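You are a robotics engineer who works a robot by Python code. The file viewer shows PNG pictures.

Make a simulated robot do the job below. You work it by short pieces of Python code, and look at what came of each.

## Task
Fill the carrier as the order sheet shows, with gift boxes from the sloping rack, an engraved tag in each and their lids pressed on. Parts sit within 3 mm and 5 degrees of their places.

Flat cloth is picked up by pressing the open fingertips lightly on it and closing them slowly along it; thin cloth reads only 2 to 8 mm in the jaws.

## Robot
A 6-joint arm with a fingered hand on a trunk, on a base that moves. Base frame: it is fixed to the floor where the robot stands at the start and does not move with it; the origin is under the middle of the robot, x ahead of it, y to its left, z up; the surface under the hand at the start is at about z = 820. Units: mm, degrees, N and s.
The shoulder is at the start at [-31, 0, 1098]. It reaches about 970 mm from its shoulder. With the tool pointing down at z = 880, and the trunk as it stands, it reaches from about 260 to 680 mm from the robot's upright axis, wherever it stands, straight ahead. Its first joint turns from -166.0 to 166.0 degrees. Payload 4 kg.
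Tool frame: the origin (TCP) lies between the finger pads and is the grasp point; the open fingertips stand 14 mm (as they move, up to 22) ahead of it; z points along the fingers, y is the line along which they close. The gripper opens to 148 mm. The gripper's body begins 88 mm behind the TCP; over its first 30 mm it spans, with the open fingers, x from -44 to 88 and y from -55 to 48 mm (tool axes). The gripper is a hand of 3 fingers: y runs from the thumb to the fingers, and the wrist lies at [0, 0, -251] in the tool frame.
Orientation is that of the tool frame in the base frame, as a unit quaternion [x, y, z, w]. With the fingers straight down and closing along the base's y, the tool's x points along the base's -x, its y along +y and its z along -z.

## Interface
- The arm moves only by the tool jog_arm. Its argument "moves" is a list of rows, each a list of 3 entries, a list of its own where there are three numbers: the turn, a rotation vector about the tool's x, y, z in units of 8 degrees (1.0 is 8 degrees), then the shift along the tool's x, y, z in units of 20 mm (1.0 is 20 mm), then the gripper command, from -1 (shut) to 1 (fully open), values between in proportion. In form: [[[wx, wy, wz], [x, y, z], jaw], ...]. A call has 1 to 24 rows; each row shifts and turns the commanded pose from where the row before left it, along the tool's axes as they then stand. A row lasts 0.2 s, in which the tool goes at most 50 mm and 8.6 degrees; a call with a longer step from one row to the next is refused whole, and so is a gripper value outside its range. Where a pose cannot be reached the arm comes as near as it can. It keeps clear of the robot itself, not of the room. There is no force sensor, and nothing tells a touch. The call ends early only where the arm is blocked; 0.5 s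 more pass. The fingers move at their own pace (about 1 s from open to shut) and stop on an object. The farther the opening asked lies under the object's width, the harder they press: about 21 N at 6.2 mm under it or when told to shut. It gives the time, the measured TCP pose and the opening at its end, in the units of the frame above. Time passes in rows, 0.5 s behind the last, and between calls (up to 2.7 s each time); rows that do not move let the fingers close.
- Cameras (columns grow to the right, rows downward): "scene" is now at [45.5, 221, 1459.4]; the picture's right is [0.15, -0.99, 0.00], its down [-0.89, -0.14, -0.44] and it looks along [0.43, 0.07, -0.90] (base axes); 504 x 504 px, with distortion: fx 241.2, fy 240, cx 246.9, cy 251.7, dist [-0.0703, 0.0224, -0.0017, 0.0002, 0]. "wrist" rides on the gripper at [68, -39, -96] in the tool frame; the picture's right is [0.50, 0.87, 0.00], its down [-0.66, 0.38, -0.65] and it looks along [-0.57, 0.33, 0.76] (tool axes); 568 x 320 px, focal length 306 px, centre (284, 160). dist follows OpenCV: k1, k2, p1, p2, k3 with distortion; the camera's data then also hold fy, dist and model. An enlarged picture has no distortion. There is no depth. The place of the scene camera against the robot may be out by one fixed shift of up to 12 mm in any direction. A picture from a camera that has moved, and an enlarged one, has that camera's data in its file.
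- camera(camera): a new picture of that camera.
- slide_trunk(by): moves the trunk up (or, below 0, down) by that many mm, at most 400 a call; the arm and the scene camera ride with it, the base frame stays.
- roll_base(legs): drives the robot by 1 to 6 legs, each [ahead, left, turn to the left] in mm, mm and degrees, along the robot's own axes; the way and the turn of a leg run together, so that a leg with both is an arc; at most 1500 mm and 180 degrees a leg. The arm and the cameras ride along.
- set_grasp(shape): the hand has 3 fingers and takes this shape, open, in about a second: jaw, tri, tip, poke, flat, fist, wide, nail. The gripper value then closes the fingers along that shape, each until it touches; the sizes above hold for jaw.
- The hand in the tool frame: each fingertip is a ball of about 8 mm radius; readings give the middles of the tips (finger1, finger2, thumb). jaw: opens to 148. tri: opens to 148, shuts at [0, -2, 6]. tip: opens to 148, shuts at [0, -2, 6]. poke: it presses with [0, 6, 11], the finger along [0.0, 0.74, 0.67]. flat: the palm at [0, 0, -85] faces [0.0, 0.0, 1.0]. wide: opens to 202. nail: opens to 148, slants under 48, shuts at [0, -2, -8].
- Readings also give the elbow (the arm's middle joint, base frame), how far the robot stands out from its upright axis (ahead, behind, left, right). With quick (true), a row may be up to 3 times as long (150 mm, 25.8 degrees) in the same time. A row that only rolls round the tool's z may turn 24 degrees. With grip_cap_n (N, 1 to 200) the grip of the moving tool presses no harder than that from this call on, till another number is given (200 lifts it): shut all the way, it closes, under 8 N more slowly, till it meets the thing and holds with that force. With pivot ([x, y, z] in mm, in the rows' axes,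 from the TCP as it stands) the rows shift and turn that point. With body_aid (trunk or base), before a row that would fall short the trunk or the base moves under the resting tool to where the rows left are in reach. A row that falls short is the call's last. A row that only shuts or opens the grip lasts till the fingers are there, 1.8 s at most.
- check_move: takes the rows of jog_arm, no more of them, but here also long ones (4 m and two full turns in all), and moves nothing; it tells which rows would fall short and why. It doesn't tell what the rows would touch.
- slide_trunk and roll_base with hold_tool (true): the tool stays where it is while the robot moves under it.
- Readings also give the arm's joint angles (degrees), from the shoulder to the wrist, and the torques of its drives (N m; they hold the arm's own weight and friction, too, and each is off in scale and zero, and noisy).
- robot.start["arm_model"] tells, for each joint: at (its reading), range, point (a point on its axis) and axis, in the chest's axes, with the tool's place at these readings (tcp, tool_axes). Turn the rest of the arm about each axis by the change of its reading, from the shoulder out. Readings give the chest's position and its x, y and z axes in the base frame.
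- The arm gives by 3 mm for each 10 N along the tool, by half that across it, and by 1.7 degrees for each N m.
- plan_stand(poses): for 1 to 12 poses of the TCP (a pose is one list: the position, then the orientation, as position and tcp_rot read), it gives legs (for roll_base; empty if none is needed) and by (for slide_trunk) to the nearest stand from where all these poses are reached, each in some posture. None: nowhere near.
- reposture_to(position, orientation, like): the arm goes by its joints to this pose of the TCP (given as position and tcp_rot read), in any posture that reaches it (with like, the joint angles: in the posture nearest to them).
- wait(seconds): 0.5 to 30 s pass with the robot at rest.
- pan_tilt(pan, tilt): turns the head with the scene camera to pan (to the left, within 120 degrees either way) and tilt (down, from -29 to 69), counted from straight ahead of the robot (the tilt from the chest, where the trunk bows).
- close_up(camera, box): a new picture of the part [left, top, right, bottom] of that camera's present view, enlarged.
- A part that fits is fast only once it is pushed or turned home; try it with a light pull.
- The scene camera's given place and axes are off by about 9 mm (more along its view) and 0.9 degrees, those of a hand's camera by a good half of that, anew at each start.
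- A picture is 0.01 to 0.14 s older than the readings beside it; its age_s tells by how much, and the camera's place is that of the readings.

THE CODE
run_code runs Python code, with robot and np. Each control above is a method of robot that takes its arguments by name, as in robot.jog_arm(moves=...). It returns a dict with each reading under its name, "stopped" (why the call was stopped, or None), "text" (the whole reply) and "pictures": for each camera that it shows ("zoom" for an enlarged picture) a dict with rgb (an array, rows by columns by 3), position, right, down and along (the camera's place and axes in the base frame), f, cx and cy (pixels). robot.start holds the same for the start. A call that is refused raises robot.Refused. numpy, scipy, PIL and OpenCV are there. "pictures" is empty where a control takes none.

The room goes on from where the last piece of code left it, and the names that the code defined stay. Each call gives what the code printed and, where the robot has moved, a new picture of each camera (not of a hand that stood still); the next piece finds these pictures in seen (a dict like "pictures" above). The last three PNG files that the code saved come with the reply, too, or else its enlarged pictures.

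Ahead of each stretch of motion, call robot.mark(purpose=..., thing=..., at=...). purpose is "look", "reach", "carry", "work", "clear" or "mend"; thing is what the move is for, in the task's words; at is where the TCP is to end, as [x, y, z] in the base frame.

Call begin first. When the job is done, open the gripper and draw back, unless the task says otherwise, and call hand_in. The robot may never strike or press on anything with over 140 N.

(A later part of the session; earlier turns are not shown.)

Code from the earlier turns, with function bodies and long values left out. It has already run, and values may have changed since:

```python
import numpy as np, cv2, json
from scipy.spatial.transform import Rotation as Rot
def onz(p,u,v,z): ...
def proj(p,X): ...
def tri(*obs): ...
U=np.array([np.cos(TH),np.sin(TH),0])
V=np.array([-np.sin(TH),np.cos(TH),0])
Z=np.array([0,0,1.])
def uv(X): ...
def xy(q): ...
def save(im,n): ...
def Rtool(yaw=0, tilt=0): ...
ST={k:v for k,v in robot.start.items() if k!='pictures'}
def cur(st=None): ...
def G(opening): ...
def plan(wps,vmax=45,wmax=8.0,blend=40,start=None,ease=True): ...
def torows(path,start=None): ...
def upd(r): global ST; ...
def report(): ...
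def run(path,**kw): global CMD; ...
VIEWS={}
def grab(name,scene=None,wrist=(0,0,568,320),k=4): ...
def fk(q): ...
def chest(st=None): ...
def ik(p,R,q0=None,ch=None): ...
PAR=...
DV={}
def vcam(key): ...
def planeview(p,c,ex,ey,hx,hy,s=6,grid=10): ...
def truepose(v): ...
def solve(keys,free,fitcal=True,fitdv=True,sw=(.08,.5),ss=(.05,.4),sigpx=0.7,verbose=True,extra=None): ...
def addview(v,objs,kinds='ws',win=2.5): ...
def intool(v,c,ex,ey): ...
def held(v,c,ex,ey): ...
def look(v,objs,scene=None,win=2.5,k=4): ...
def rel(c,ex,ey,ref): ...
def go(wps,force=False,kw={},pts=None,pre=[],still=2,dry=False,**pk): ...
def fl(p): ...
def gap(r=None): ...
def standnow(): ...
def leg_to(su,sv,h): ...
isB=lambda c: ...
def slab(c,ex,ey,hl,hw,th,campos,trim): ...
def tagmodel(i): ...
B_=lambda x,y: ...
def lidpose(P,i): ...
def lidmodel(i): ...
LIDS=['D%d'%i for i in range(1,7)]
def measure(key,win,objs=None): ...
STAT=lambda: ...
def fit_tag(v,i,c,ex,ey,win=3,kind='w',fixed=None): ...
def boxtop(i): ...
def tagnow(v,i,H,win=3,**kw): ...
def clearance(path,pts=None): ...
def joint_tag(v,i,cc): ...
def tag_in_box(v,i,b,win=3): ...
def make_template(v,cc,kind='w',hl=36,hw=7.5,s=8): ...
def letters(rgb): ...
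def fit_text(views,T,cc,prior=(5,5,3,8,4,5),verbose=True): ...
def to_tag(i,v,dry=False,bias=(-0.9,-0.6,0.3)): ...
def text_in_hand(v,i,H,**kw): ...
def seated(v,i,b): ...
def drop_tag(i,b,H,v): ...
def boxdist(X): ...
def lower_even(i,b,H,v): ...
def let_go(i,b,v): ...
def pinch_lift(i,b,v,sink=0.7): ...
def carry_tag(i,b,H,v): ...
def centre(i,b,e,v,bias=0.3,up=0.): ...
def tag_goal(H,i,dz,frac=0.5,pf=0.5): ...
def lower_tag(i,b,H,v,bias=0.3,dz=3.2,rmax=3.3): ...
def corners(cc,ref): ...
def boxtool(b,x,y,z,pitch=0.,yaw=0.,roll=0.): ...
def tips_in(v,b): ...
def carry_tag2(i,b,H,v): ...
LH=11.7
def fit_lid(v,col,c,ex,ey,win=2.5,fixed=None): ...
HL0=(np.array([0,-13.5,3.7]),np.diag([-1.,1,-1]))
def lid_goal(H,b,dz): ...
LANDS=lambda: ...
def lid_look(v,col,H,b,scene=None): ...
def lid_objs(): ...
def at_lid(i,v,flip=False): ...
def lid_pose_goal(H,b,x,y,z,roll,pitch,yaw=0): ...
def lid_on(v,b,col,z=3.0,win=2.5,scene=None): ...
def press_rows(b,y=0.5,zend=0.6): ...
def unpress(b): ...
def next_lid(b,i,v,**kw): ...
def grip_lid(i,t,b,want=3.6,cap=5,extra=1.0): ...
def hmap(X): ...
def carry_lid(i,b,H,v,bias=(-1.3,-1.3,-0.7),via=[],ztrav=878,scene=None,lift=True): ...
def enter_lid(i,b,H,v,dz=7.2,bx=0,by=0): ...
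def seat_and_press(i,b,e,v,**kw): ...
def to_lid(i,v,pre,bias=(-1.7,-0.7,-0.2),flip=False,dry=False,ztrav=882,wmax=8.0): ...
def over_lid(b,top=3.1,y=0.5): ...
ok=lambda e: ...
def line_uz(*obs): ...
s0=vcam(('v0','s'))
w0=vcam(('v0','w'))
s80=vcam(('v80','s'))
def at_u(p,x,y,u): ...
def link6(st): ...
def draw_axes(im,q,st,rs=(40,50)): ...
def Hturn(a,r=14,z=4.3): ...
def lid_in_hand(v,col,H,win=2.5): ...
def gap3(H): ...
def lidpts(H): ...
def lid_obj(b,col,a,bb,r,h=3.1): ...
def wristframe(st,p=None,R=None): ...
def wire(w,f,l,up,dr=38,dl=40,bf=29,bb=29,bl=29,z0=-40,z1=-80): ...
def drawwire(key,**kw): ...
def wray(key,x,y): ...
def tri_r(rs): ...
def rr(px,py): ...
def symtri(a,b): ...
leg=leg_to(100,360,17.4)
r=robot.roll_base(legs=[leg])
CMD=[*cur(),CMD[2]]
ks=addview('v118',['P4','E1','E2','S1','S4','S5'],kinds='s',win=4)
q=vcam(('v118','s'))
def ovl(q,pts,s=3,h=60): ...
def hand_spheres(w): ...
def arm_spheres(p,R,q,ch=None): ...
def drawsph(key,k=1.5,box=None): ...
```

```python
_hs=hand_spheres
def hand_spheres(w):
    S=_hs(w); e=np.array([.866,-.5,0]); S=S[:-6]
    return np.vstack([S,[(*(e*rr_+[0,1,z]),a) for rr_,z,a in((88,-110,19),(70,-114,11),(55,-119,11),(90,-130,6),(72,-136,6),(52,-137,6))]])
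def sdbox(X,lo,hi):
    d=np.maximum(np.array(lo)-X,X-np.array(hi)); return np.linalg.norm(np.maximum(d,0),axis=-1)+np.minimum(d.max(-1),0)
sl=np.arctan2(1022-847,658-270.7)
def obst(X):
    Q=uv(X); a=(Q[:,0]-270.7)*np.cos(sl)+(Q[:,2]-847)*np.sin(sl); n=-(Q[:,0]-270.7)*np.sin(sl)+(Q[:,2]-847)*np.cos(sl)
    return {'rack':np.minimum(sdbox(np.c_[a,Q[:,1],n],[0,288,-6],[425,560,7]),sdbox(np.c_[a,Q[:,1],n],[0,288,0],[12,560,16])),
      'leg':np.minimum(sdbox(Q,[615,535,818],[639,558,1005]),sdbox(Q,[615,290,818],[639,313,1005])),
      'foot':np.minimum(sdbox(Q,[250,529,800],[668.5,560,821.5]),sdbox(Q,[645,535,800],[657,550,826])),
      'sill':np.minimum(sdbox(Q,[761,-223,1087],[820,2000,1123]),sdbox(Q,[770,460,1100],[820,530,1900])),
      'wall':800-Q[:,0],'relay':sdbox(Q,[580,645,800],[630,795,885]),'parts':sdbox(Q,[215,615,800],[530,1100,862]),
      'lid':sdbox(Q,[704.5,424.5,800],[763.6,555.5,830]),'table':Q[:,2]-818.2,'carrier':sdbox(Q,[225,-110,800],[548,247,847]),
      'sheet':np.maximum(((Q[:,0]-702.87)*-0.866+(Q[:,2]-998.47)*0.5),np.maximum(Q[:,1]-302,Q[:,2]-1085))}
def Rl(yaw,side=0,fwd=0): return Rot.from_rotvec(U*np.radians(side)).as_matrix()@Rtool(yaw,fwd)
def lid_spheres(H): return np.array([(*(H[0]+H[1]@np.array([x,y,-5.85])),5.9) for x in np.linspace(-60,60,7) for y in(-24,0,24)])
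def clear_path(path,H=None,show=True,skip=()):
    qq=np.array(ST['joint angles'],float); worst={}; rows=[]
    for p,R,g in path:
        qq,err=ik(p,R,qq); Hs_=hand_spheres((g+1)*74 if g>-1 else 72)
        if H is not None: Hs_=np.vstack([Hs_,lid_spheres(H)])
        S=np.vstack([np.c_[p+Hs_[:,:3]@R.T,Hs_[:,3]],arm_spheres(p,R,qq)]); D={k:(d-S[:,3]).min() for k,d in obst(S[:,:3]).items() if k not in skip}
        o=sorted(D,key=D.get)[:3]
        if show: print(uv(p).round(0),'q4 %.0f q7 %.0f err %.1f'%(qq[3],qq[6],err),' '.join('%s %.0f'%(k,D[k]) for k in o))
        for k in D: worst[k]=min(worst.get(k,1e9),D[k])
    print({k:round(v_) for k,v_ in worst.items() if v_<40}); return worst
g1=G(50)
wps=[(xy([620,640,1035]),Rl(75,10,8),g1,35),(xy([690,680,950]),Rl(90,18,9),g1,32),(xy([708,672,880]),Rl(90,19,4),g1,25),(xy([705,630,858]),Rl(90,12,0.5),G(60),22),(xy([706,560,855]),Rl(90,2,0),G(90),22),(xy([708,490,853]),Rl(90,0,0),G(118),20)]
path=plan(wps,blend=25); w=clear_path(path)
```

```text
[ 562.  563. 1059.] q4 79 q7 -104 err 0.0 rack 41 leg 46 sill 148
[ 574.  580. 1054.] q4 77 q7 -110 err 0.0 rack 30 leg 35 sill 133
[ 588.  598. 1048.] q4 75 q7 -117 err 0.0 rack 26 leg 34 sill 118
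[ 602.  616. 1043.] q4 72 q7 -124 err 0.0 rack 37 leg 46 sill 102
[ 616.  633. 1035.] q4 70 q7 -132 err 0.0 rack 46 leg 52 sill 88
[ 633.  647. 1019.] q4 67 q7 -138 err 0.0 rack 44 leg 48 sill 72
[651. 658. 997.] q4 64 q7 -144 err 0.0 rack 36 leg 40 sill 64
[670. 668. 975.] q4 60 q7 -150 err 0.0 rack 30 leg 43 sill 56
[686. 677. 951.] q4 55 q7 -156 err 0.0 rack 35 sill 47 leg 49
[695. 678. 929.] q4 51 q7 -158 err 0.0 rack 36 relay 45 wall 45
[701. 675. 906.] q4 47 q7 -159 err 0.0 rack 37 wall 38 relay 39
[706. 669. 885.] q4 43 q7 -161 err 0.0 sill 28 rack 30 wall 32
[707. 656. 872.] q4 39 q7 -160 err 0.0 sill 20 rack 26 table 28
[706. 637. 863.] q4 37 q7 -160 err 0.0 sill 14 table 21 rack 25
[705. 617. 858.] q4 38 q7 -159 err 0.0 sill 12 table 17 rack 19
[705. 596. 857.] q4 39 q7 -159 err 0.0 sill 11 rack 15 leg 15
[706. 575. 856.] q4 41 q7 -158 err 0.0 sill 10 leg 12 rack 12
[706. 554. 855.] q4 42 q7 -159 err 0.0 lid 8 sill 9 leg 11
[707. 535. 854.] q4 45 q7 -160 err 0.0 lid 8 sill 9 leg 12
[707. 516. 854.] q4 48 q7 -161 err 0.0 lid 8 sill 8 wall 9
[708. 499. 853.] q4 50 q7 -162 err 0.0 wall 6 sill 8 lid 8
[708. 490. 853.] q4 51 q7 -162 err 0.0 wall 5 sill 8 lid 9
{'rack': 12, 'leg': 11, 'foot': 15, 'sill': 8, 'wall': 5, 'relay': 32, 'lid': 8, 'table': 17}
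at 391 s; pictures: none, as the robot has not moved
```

```python
bias=xy([-1.5,0,0])
wps=[(xy([620,642,1037]),Rl(75,10,8),g1,35),(xy([690,680,950]),Rl(90,18,9),g1,32),(xy([708,672,880]),Rl(90,19,4),g1,25),(xy([705,630,859]),Rl(90,12,0.5),G(60),20),(xy([706,560,855]),Rl(90,2,0),G(85),18),(xy([707.5,490,852]),Rl(90,0,0),G(116),18)]
wps=[(p+bias,R,g,s) for p,R,g,s in wps]
path=go(wps,blend=25,dry=True,still=1)
run(path); print(ST['joint torques'])
look('v119',['D7'],scene=(215,60,340,200),win=4); cc=fit_lid('v119','r',*lidpose(PAR,7),win=3,fixed=[5,5,.3,.3,.3,5]); print(rel(*cc,lidpose(PAR,7))); print(uv(truepose('v119')[0]))
save(cv2.resize(VIEWS['v119']['w']['rgb'],None,fx=.5,fy=.5),'a.png'); save(VIEWS['v119']['s']['rgb'],'b.png')
```

```text
rows 23 clear [48, 36, 122, 104, 84, 55, 136, 112, 87, 65, 42, 23, 13, 6, 3, 3, 3, 4, 4, -190, -190, -189, -189]
t 395.6 stopped None | uvz [705.87 490.05 852.2 ] meas-cmd [-0.13  0.05  0.2 ] rot err [0.23, -0.12, 0.15] | grip 113.0 [[57.1, 33.5, 5.9], [-57.6, 32.8, 5.6], [0.3, -65.9, 6.1]] | q [-16.5, 56.1, 0.0, 52.2, -2.7, 62.9, -162.5]
[-0.86, -25.91, 0.1, -6.01, -0.03, -0.07, 0.11]

('v119', 'w') 2 rms 0.29 med 0.25 [-0.05 -0.02 -0.02 -0.71  1.8  -0.21]
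('v119', 's') 0  [0. 0. 0. 0. 0. 0.]
true-cmd [-0.75  1.15 -0.27] [ 0.16 -0.14  0.  ]
fit [ 0.05 -0.   -0.   -0.   -0.   -0.38] n [0, 11, 0, 0] med res 0.01
(array([ 0.05, -0.  , -0.  ]), array([-0.  , -0.  , -0.38]))
[705.25 491.15 851.73]
at 396 s; pictures: scene, wrist, a.png, b.png
```

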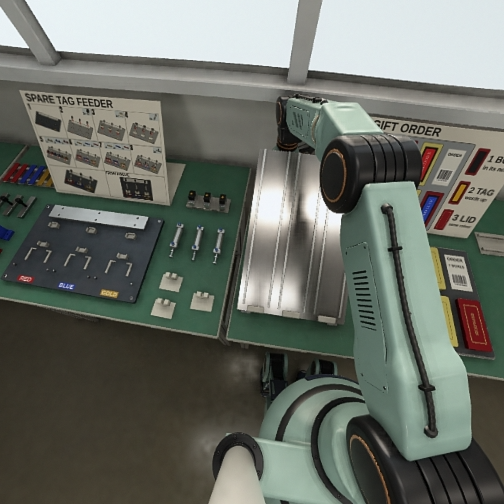

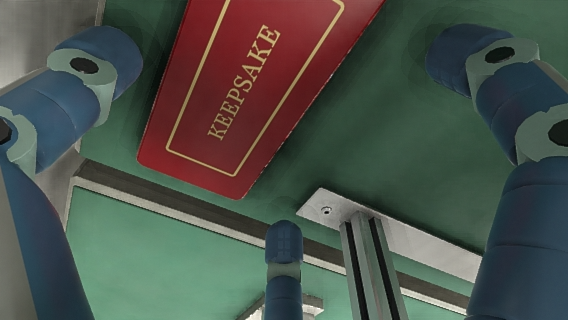

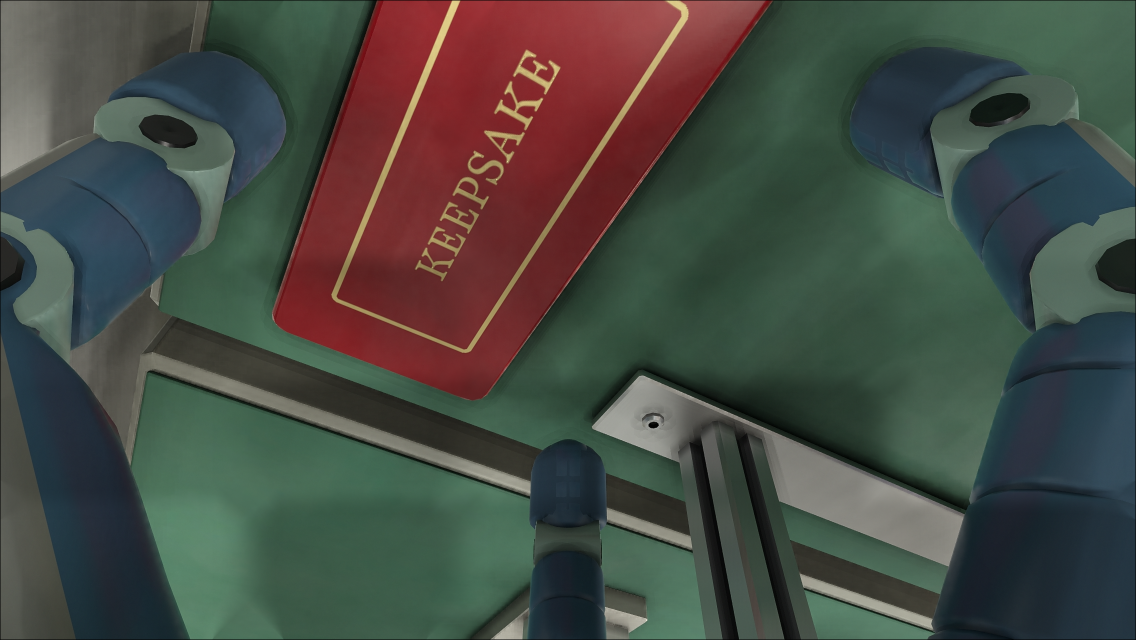

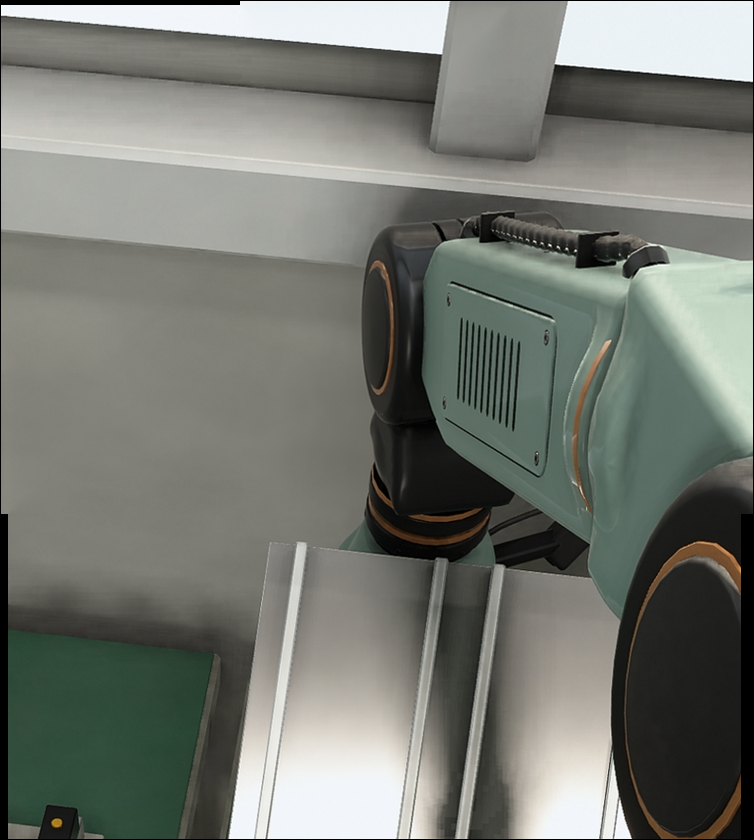

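```python
v='v119'; DV[(v,'w')]=np.zeros(6); q=vcam((v,'w'))
P=[onz(q,a*2,b*2,829.85) for a,b in((333,298),(470,352),(688,10))]; print([uv(a).round(1) for a in P])
c=(P[0]+P[2])/2; c_,ex,ey=lidpose(PAR,7)
cc=fit_lid(v,'r',c,-ex,-ey,win=3,fixed=[5,5,2,.3,.3,5]); print(uv(cc[0]),uv(cc[1])); print(intool(v,*cc)); L7=cc
zt=cc[0][2]-11.7
print('plate corners',[uv(onz(q,a*2,b*2,zt+2.8)).round(1) for a,b in((641,376),(593,428))],'bolt',uv(onz(q,654*2,423*2,zt+6)).round(1),'table back',uv(onz(q,205*2,30*2,zt)).round(1), 'table left',uv(onz(q,400*2,402*2,zt)).round(1))
save(planeview(q,xy([715,520,zt]),U,V,90,90,s=5,grid=10),'a.png')
```

```text
[array([744.5, 534.4, 829.8]), array([708.5, 534.2, 829.8]), array([708.8, 440.3, 829.8])]
fit [ 0.61  0.11 -0.82  0.02  0.1  -0.34] n [14, 0, 44, 35] med res 0.03
[726.55 487.94 829.03] [ 0.  1. -0.]
(array([  1.73, -21.25,  21.33]), array([-0.16,  0.19,  0.28]))
plate corners [array([659. , 527.1, 820.1]), array([658.9, 554.2, 820.1])] bolt [646.1 539.5 823.3] table back [785.6 491.9 817.3] table left [715.4 576.9 817.3]
at 396 s; pictures: a.png
```

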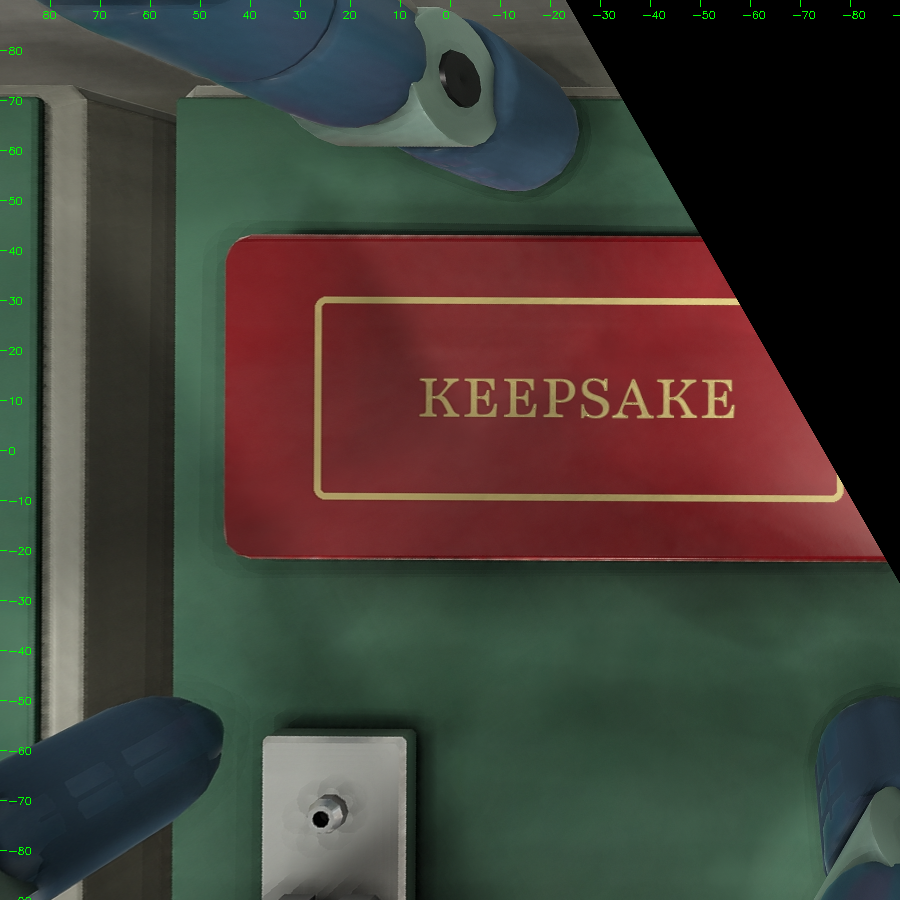

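```python
p0,R0,g0=CMD; p1=p0-16.6*Z-1.5*V; g=G(110)
run([(p0-6*Z-0.8*V,R0,g),(p1+4*Z,R0,g),(p1+0.8*Z,R0,g),(p1,R0,g)]); print(ST['joint torques'])
grab('v120'); DV[('v120','w')]=np.zeros(6)
H7=(np.array([0.3,-21.2,4.7]),HL0[1]); cc=lid_in_hand('v120','r',H7); Hn=held('v120',*cc); print(Hn[0])
save(cv2.resize(VIEWS['v120']['w']['rgb'],None,fx=.5,fy=.5),'a.png')
```

```text
t 396.8 stopped None | uvz [704.35 488.34 834.9 ] meas-cmd [-1.65 -0.16 -0.5 ] rot err [0.07, -0.09, 0.15] | grip 105.6 [[57.1, 33.3, 4.7], [-53.6, 31.7, 5.9], [-0.2, -62.9, 5.7]] | q [-16.4, 57.4, 0.0, 52.6, -2.8, 61.4, -162.5]
[-0.39, -26.04, -0.15, -6.09, 0.11, -0.09, 0.02]
fit [-0.11  0.    0.19  0.09 -0.06 -0.59] n [10, 3, 0, 0] med res 0.01
lid in hand (lid axes) [ -0.41 -23.2   -4.51] [ 0.09 -0.06 -0.59]
[  0.41 -21.2    4.51]
at 397 s; pictures: scene, wrist, a.png
```

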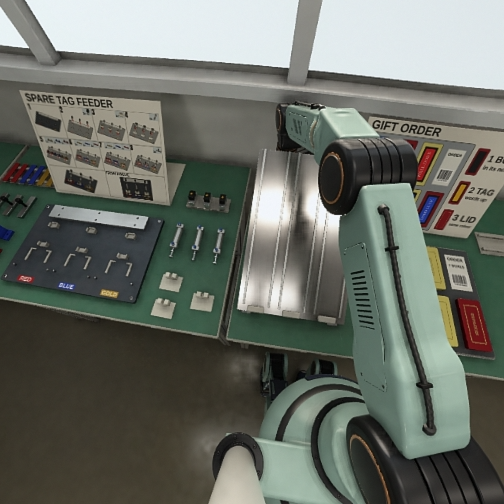

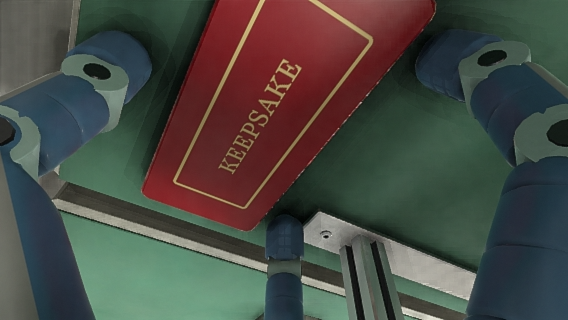

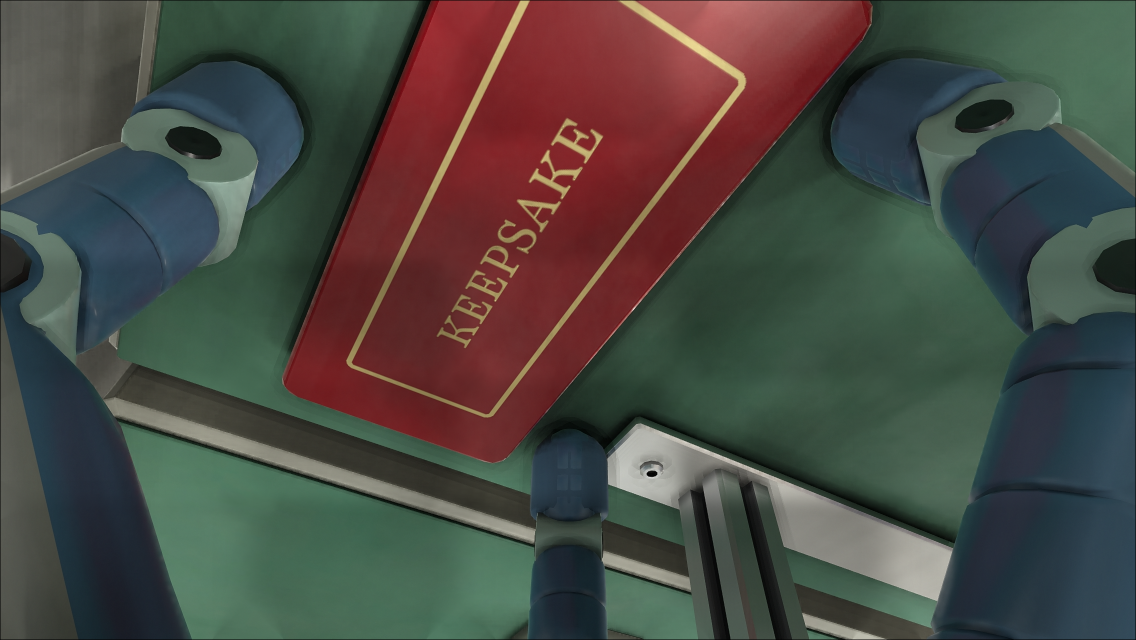

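```python
v='v120'; q=vcam((v,'w'))
cc=lid_in_hand(v,'r',(np.array([0.3,-11.5,4.5]),HL0[1]),win=3); Hn=held(v,*cc); print(Hn[0],uv(cc[0]))
zt=cc[0][2]-11.7
print('plate corner',uv(onz(q,638*2,419*2,zt+2.8)).round(1),'bolt',uv(onz(q,652*2,471*2,zt+6)).round(1),'table back',uv(onz(q,155*2,40*2,zt)).round(1))
save(np.hstack([planeview(vcam(('v119','w')),xy([715,520,817.3]),U,V,90,70,s=5,grid=10),planeview(q,xy([715,520,zt]),U,V,90,70,s=5,grid=10)]),'a.png')
```

```text
fit [-0.06 -0.52  0.17  0.15  0.08 -0.56] n [14, 7, 44, 41] med res 0.03
lid in hand (lid axes) [ -0.36 -14.02  -4.33] [ 0.15  0.08 -0.56]
[  0.36 -12.02   4.33] [717.84 487.1  830.35]
plate corner [661.9 525.2 821.5] bolt [648.2 538.9 824.7] table back [787.3 486.9 818.7]
at 397 s; pictures: a.png
```

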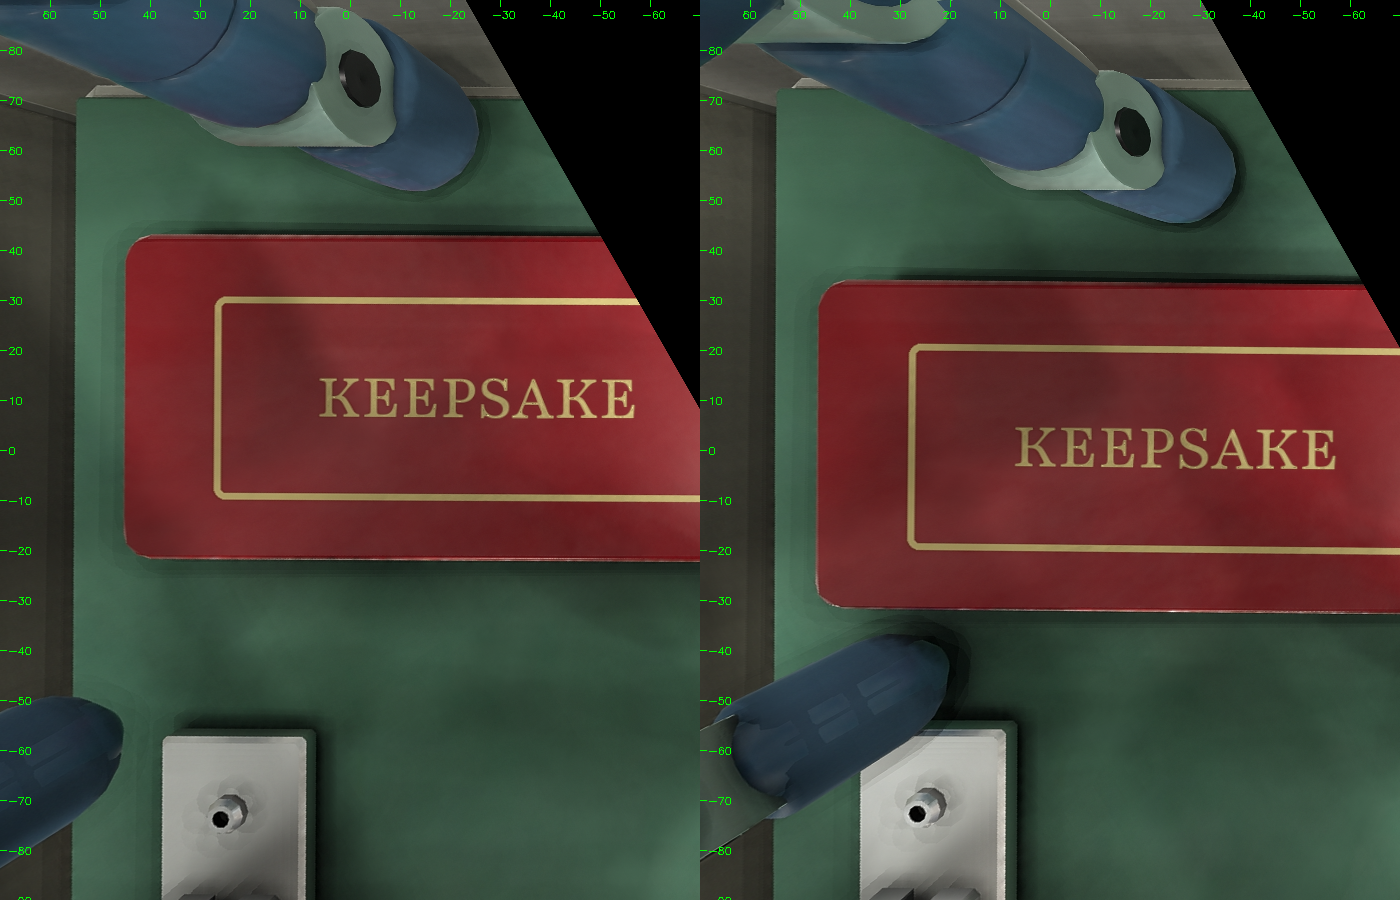

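```python
d=grab('v120x',scene=(215,60,340,200),wrist=None); DV[('v120x','s')]=DV[('v118','s')].copy()
print(ST['chest position'],ST['trunk travel left (down, up)'],ST['robot x, y, heading'],ST['text'][:300])
a=VIEWS['v119']['s']['rgb'][150:680,230:680]; b=d['s']['rgb'][150:680,230:680]
save(cv2.resize(np.hstack([a,b]),None,fx=1.6,fy=1.6,interpolation=cv2.INTER_CUBIC),'a.png')
save(cv2.resize(drawsph(('v120x','s'),2.0)[400:1360,460:1360],None,fx=1,fy=1),'b.png')
w=clear_path([(cur()[0],cur()[1],G(110))],skip=('table','lid'))
for k in ('v118','v120x'):
    q=vcam((k,'s')); print(k,proj(q,xy([658,560,1022])[None])[0])
```

```text
[-71.2, 289.3, 1102.6] [-250.0, 67.0] [-16.3, 309.0, 18.6] t: 396.8
position: [514.2, 685.7, 834.9]
tcp_rot: [0.812, -0.584, 0.0, -0.001]
grip_width: 105.6
shape: jaw
fingertips: [[57.1, 33.3, 4.7], [-53.6, 31.7, 5.9], [-0.2, -62.9, 5.7]]
joint angles: [-16.4, 57.4, 0.0, 52.6, -2.8, 61.4, -162.5]
joint torques: [-0.39, -26.04, -0.15, -6.09, 0.11, -0.09, 0.0
[704. 488. 835.] q4 53 q7 -162 err 0.0 foot -3 rack 7 wall 11
{'rack': 7, 'leg': 13, 'foot': -3, 'sill': 12, 'wall': 11}
v118 [839.77 790.14]
v120x [273.3  542.54]
at 397 s; pictures: a.png, b.png
```

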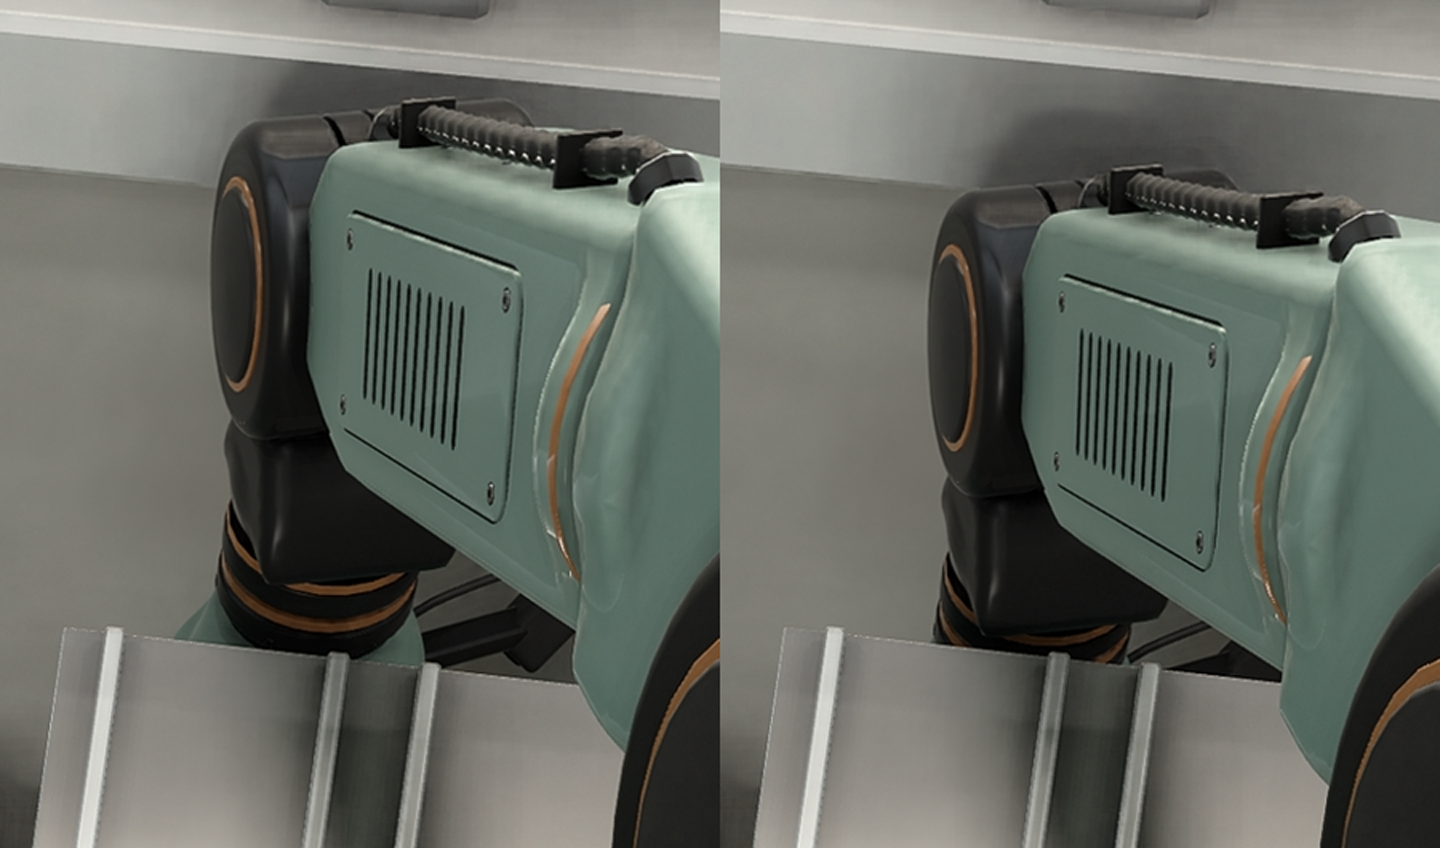

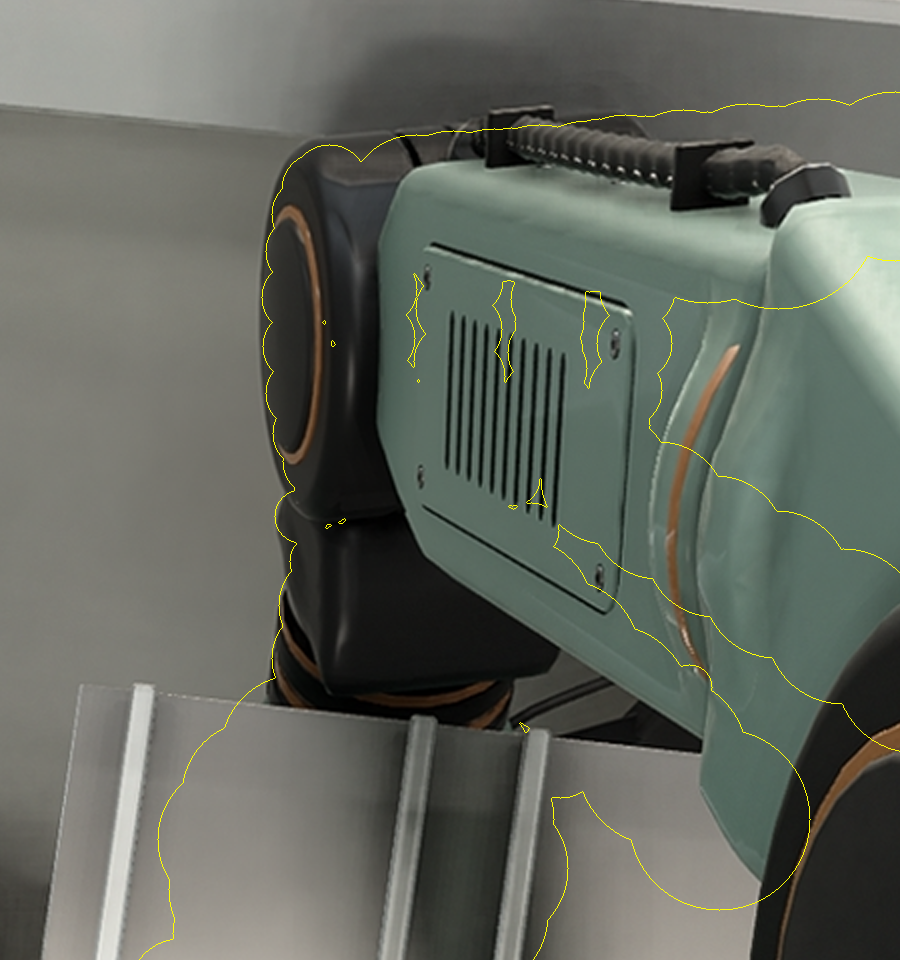

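```python
p0,R0,g0=CMD; p1=p0+0.5*Z+0.8*U; p2=p0-0.2*Z+0.8*U
run([(p1,R0,G(95)),(p2,R0,G(86)),(p2,R0,-1)],grip_cap_n=4); print('gap',gap(),ST['joint torques'])
grab('t',k=3); DV[('t','w')]=np.zeros(6); cc=lid_in_hand('t','r',Hn,win=3); HLD=held('t',*cc)
save(cv2.resize(VIEWS['t']['w']['rgb'],None,fx=.6,fy=.6),'a.png')
```

```text
t 398.9 stopped None | uvz [705.9  487.93 836.2 ] meas-cmd [-0.9  -0.57  1.  ] rot err [0.07, -0.09, 0.15] | grip 80.7 [[39.2, 23.4, 6.2], [-40.3, 23.6, 5.7], [-0.4, -50.5, 6.3]] | q [-16.4, 57.5, 0.0, 52.1, -2.8, 61.7, -162.5]
gap 74.0 [-1.12, -24.49, 0.08, -5.98, 0.11, -0.12, 0.13]
fit [-0.1  -0.23 -0.41 -0.    0.05  0.36] n [14, 7, 44, 40] med res 0.02
lid in hand (lid axes) [ -0.46 -14.25  -4.75] [ 0.15  0.13 -0.19]
at 399 s; pictures: scene, wrist, a.png
```

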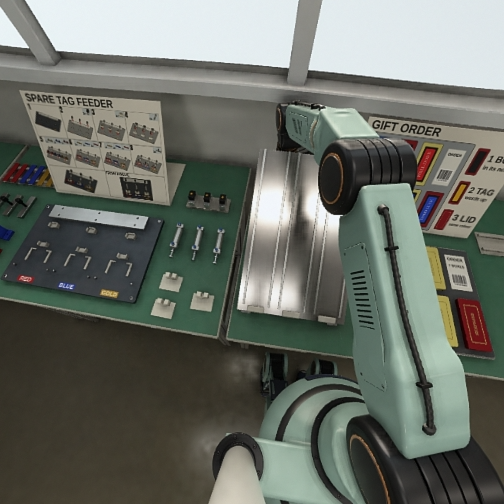

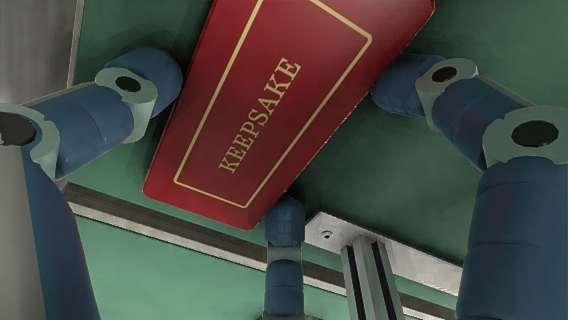

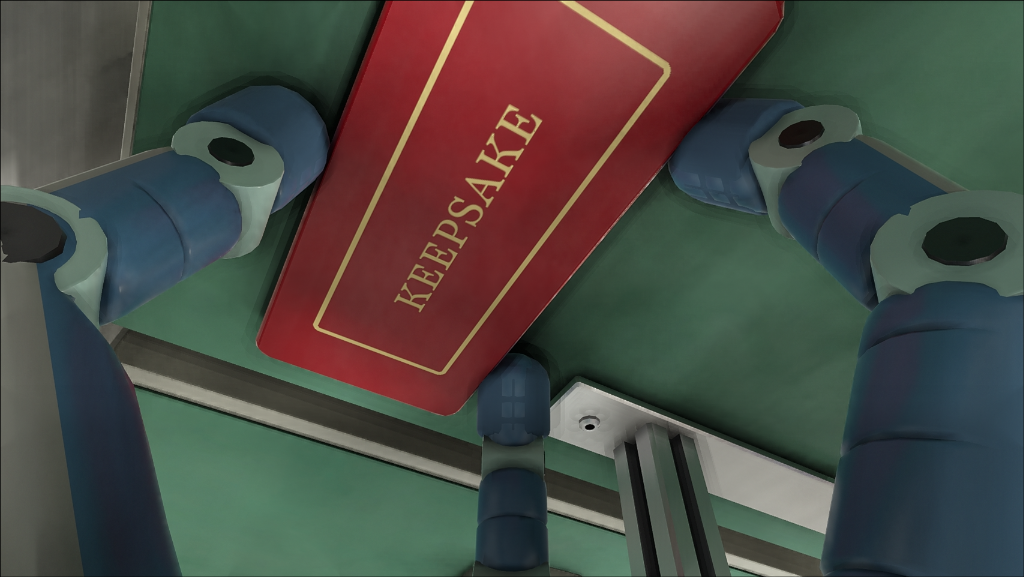

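```python
p0,R0,g0=CMD
robot.mark(purpose='carry',thing='red lid',at=fl(lid_goal(HLD,4,3.1)[0]))
def chk_hold(tag=''):
    global HLD
    grab('t',k=3); DV[('t','w')]=np.zeros(6); cc=lid_in_hand('t','r',HLD,win=3); HLD=held('t',*cc); print(tag,'gap',gap(),ST['grip_width'],ST['joint torques'])
run([(p0-0.9*Z,R0,-1),(p0-0.9*Z,R0,-1),(p0+2.5*Z+0.5*U,R0,-1),(p0+6.5*Z+1*U,R0,-1)]); chk_hold('lifted')
r=robot.wait(seconds=1.5); upd(r); report(); chk_hold('after wait')
save(cv2.resize(VIEWS['t']['w']['rgb'],None,fx=.6,fy=.6),'a.png')
```

```text
t 400.2 stopped None | uvz [708.27 487.77 840.4 ] meas-cmd [ 0.47 -0.73 -1.3 ] rot err [0.07, -0.09, 0.15] | grip 75.4 [[34.9, 21.3, 6.4], [-34.7, 21.5, 5.9], [0.0, -50.2, 6.4]] | q [-16.3, 57.2, 0.0, 51.7, -2.7, 62.4, -162.6]
fit [ 0.03 -0.49 -0.02  0.12 -0.23  0.4 ] n [14, 7, 44, 40] med res 0.02
lid in hand (lid axes) [ -0.43 -14.73  -4.76] [ 0.27 -0.1   0.2 ]
lifted gap 71.6 75.4 [-0.89, -25.67, -0.19, -6.02, 0.05, -0.03, 0.07]
t 401.7 stopped None | uvz [708.15 487.71 840.4 ] meas-cmd [ 0.35 -0.79 -1.3 ] rot err [0.07, -0.09, 0.15] | grip 75.5 [[34.9, 21.3, 6.4], [-36.2, 21.8, 5.9], [0.0, -50.2, 6.4]] | q [-16.3, 57.2, 0.0, 51.7, -2.7, 62.4, -162.6]
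fit [-0.12 -0.18 -0.15 -0.21 -0.09  0.25] n [14, 6, 44, 40] med res 0.02
lid in hand (lid axes) [ -0.55 -14.91  -4.91] [ 0.06 -0.19  0.45]
after wait gap 71.75 75.5 [-1.05, -25.69, -0.15, -6.26, 0.05, -0.02, 0.1]
at 402 s; pictures: scene, wrist, a.png
```

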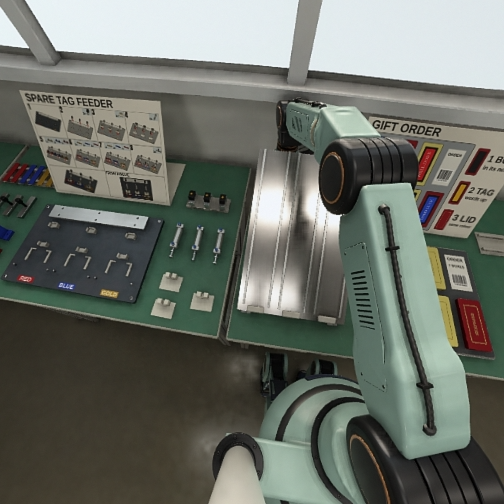

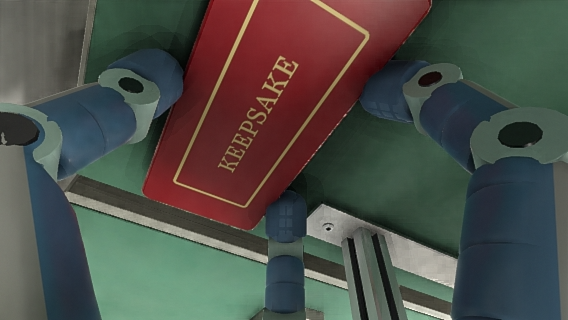

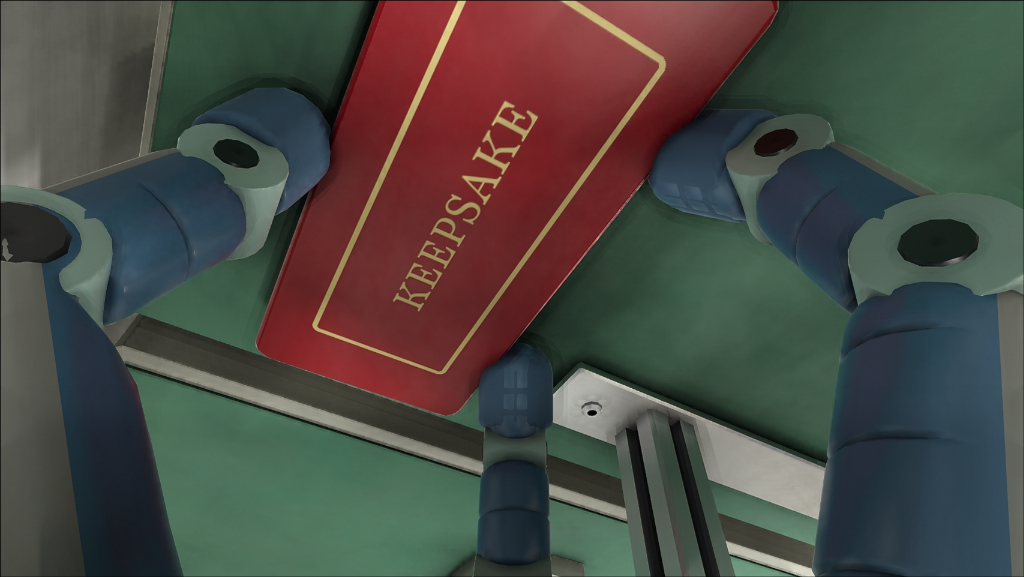

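```python
Hc=(HLD[0]+[0,0.3,0.6],HLD[1]); pN,RN=lid_goal(Hc,4,LH+3.2); print(uv(pN))
w1=[(xy([706.5,505,854]),Rl(90,0,0),-1,14),(xy([705,560,857]),Rl(90,2,0),-1,24),(xy([704,628,867]),Rl(90,12,0.5),-1,25),(xy([706,668,890]),Rl(90,18.5,4),-1,26),(xy([688,676,938]),Rl(90,16,8),-1,30)]
path1=plan(w1,blend=20); w=clear_path(path1,H=HLD,skip=('lid',))
w2=[(xy([580,665,965]),Rl(72,6,4),-1,42),(xy([455,560,990]),Rl(48,0,0),-1,45),(xy([385,330,958]),Rl(12,0,0),-1,45),(xy([330,222,912]),RN,-1,40),(pN+8*Z,RN,-1,24),(pN,RN,-1,6)]
path2=plan(w2,blend=45,start=path1[-1]); w=clear_path(path1[-1:]+path2,H=HLD,skip=('lid',)); print(len(path1),len(path2))
```

```text
[318.53 212.9  864.04]
[707. 493. 845.] q4 51 q7 -162 err 0.0 sill 9 table 10 foot 13
[707. 503. 852.] q4 50 q7 -161 err 0.0 sill 9 rack 13 table 16
[706. 523. 855.] q4 48 q7 -160 err 0.0 sill 9 rack 13 leg 14
[705. 545. 856.] q4 44 q7 -159 err 0.0 sill 10 leg 10 rack 12
[705. 568. 858.] q4 42 q7 -158 err 0.0 leg 10 sill 10 rack 12
[705. 591. 862.] q4 40 q7 -159 err 0.0 sill 11 leg 14 rack 14
[704. 614. 865.] q4 39 q7 -159 err 0.0 sill 13 rack 18 leg 19
[704. 636. 872.] q4 39 q7 -160 err 0.0 sill 16 leg 22 table 23
[705. 657. 884.] q4 41 q7 -160 err 0.0 sill 24 wall 24 rack 31
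[701. 670. 903.] q4 46 q7 -159 err 0.0 wall 30 rack 34 relay 37
[693. 674. 926.] q4 50 q7 -157 err 0.0 rack 34 relay 35 wall 40
[688. 676. 938.] q4 52 q7 -155 err 0.0 rack 37 relay 38 leg 44
{'rack': 12, 'leg': 10, 'foot': 13, 'sill': 9, 'wall': 20, 'relay': 33, 'table': 10}
[688. 676. 938.] q4 52 q7 -155 err 0.0 rack 37 relay 38 leg 44
[669. 674. 943.] q4 57 q7 -150 err 0.0 rack 19 relay 32 leg 43
[634. 671. 951.] q4 65 q7 -140 err 0.0 rack 1 leg 26 relay 41
[596. 664. 961.] q4 71 q7 -130 err 0.0 rack 30 leg 34 relay 55
[560. 647. 969.] q4 79 q7 -121 err 0.0 rack 23 leg 41 relay 68
[527. 621. 976.] q4 88 q7 -114 err 0.0 rack -8 leg 38 relay 78
[494. 593. 982.] q4 96 q7 -107 err 0.0 rack -0 leg 63 relay 89
[465. 563. 987.] q4 103 q7 -101 err 0.0 rack 7 leg 82 parts 109
[445. 527. 985.] q4 110 q7 -97 err 0.0 rack 3 leg 95 parts 114
[432. 486. 980.] q4 117 q7 -95 err 0.0 rack 3 leg 115 parts 131
[420. 444. 974.] q4 122 q7 -93 err 0.0 rack 3 table 139 foot 143
[407. 403. 968.] q4 127 q7 -93 err 0.0 rack 3 table 133 carrier 142
[395. 362. 962.] q4 132 q7 -93 err 0.0 rack 4 carrier 115 table 127
[380. 324. 953.] q4 135 q7 -95 err 0.0 rack 2 carrier 94 table 118
[365. 291. 941.] q4 139 q7 -99 err 0.0 rack -0 carrier 77 table 106
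[349. 259. 928.] q4 142 q7 -103 err 0.0 rack 4 carrier 64 table 93
[333. 228. 912.] q4 144 q7 -108 err 0.0 rack 25 carrier 48 table 77
[325. 218. 893.] q4 146 q7 -112 err 0.0 carrier 30 rack 31 table 58
[319. 213. 872.] q4 147 q7 -116 err 0.0 carrier 8 rack 32 table 37
[319. 213. 867.] q4 147 q7 -116 err 0.0 carrier 3 rack 31 table 32
[319. 213. 864.] q4 147 q7 -117 err 0.0 carrier 0 table 29 rack 30
{'rack': -8, 'leg': 26, 'relay': 32, 'table': 29, 'carrier': 0}
12 20
at 402 s; pictures: none, as the robot has not moved
```

```python
for nm,p in (('hover',pN+12*Z),('hover',pN),('seat',pN-11*Z),('press',xy([318,200,845]))):
    print(nm,ik(p,RN,[20,12,0,145,15,15,-120])[0].round(1),robot.check_move(moves=torows([(xy([600,560,1060]),Rl(45),-1),(xy([380,300,980]),RN,-1),(p+30*Z,RN,-1),(p,RN,-1)]))['text'].split('\n')[0][:260])
w1=[(xy([706.5,505,854]),Rl(90,0,0),-1,14),(xy([705,560,857]),Rl(90,2,0),-1,26),(xy([704,628,867]),Rl(90,12,0.5),-1,27),(xy([706,668,890]),Rl(90,18.5,4),-1,30),(xy([692,678,945]),Rl(90,16,8),-1,36),(xy([672,680,1000]),Rl(88,12,8),-1,36)]
path1=plan(w1,blend=20); w=clear_path(path1,H=HLD,skip=('lid',),show=False); print(len(path1))
for d in (0,15,30,45): print(d,end=' '); clear_path([(path1[-1][0]-d*U,path1[-1][1],-1)],H=HLD,show=False)
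```

```text
hover [  18.1    8.     0.   146.7    8.9   17.2 -115.4] every row is in reach
hover [  18.    10.4    0.   146.9   10.4   14.7 -116.8] every row is in reach
seat [  17.9   12.6    0.   147.    12.2   12.4 -118.5] every row is in reach
press [  20.3   14.6    0.   146.4   15.3   11.3 -124.1] every row is in reach
{'rack': 12, 'leg': 10, 'foot': 13, 'sill': 9, 'wall': 20, 'relay': 33, 'table': 10}
13
0 {'sill': 38}
15 {}
30 {}
45 {}
at 402 s; pictures: scene, wrist
```

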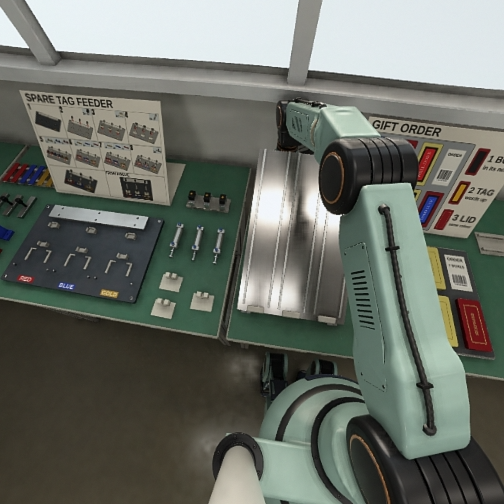

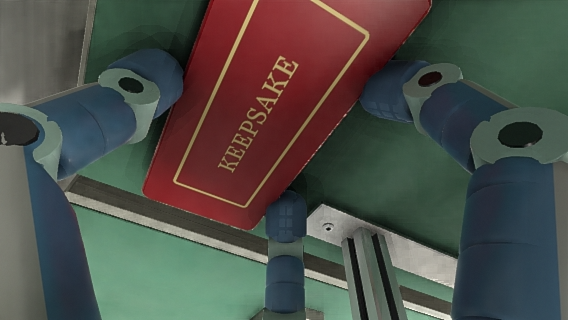

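```python
print(cur(), CMD, HLD, LIDS)
print(w1)
print(len(path1))
```

```text
(array([518. , 686.3, 840.4]), array([[ 0.32, -0.95,  0.  ],
       [-0.95, -0.32,  0.  ],
       [-0.  , -0.  , -1.  ]])) [array([517.42, 686.94, 841.7 ]), array([[ 0.32, -0.95,  0.  ],
       [-0.95, -0.32, -0.  ],
       [ 0.  ,  0.  , -1.  ]]), -1] (array([  0.55, -12.91,   4.91]), array([[-1.  ,  0.01,  0.  ],
       [ 0.01,  1.  , -0.  ],
       [-0.  , -0.  , -1.  ]])) ['D7']
[(array([510.98, 702.19, 854.  ]), array([[ 0.32, -0.95,  0.  ],
       [-0.95, -0.32,  0.  ],
       [ 0.  ,  0.  , -1.  ]]), -1, 14), (array([492.19, 753.9 , 857.  ]), array([[ 0.32, -0.95, -0.01],
       [-0.95, -0.32,  0.03],
       [-0.03,  0.  , -1.  ]]), -1, 26), (array([469.78, 818.11, 867.  ]), array([[ 0.31, -0.95, -0.06],
       [-0.93, -0.31,  0.2 ],
       [-0.21, -0.01, -0.98]]), -1, 27), (array([459.05, 856.7 , 890.  ]), array([[ 0.3 , -0.95, -0.03],
       [-0.9 , -0.29,  0.32],
       [-0.32, -0.07, -0.95]]), -1, 30), (array([442.61, 861.77, 945.  ]), array([[ 0.3 , -0.95,  0.05],
       [-0.91, -0.28,  0.3 ],
       [-0.28, -0.13, -0.95]]), -1, 36), (array([ 423.  ,  857.35, 1000.  ]), array([[ 0.28, -0.96,  0.07],
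       [-0.94, -0.25,  0.24],
       [-0.21, -0.13, -0.97]]), -1, 36)]
13
at 402 s; pictures: none, as the robot has not moved
```

```python
if 'D7' in LIDS: LIDS.remove('D7')
print(ST['joint angles'])
w_=clear_path(path1,H=HLD,skip=())
```

```text
[-16.3, 57.2, 0.0, 51.7, -2.7, 62.4, -162.6]
[707. 493. 845.] q4 51 q7 -162 err 0.0 lid -2 sill 9 table 10
[707. 503. 852.] q4 50 q7 -161 err 0.0 lid 5 sill 9 rack 13
[706. 524. 855.] q4 47 q7 -160 err 0.0 lid 7 sill 9 rack 13
[705. 548. 856.] q4 44 q7 -159 err 0.0 lid 8 sill 10 leg 10
[705. 572. 859.] q4 41 q7 -158 err 0.0 lid 8 sill 10 leg 11
[704. 597. 862.] q4 40 q7 -159 err 0.0 lid 8 sill 12 leg 15
[704. 622. 867.] q4 38 q7 -160 err 0.0 lid 11 sill 13 leg 19
[705. 647. 878.] q4 40 q7 -160 err 0.0 sill 20 wall 24 table 27
[704. 666. 895.] q4 44 q7 -160 err 0.0 wall 27 sill 31 rack 33
[697. 675. 926.] q4 48 q7 -157 err 0.0 wall 36 rack 36 relay 39
[687. 678. 958.] q4 50 q7 -153 err 0.0 sill 42 rack 44 leg 47
[677. 679. 985.] q4 50 q7 -150 err 0.0 sill 40 rack 46 leg 49
[ 672.  680. 1000.] q4 49 q7 -148 err 0.0 sill 38 rack 48 leg 53
{'rack': 12, 'leg': 10, 'foot': 13, 'sill': 9, 'wall': 20, 'relay': 33, 'lid': -2, 'table': 10}
at 402 s; pictures: none, as the robot has not moved
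```

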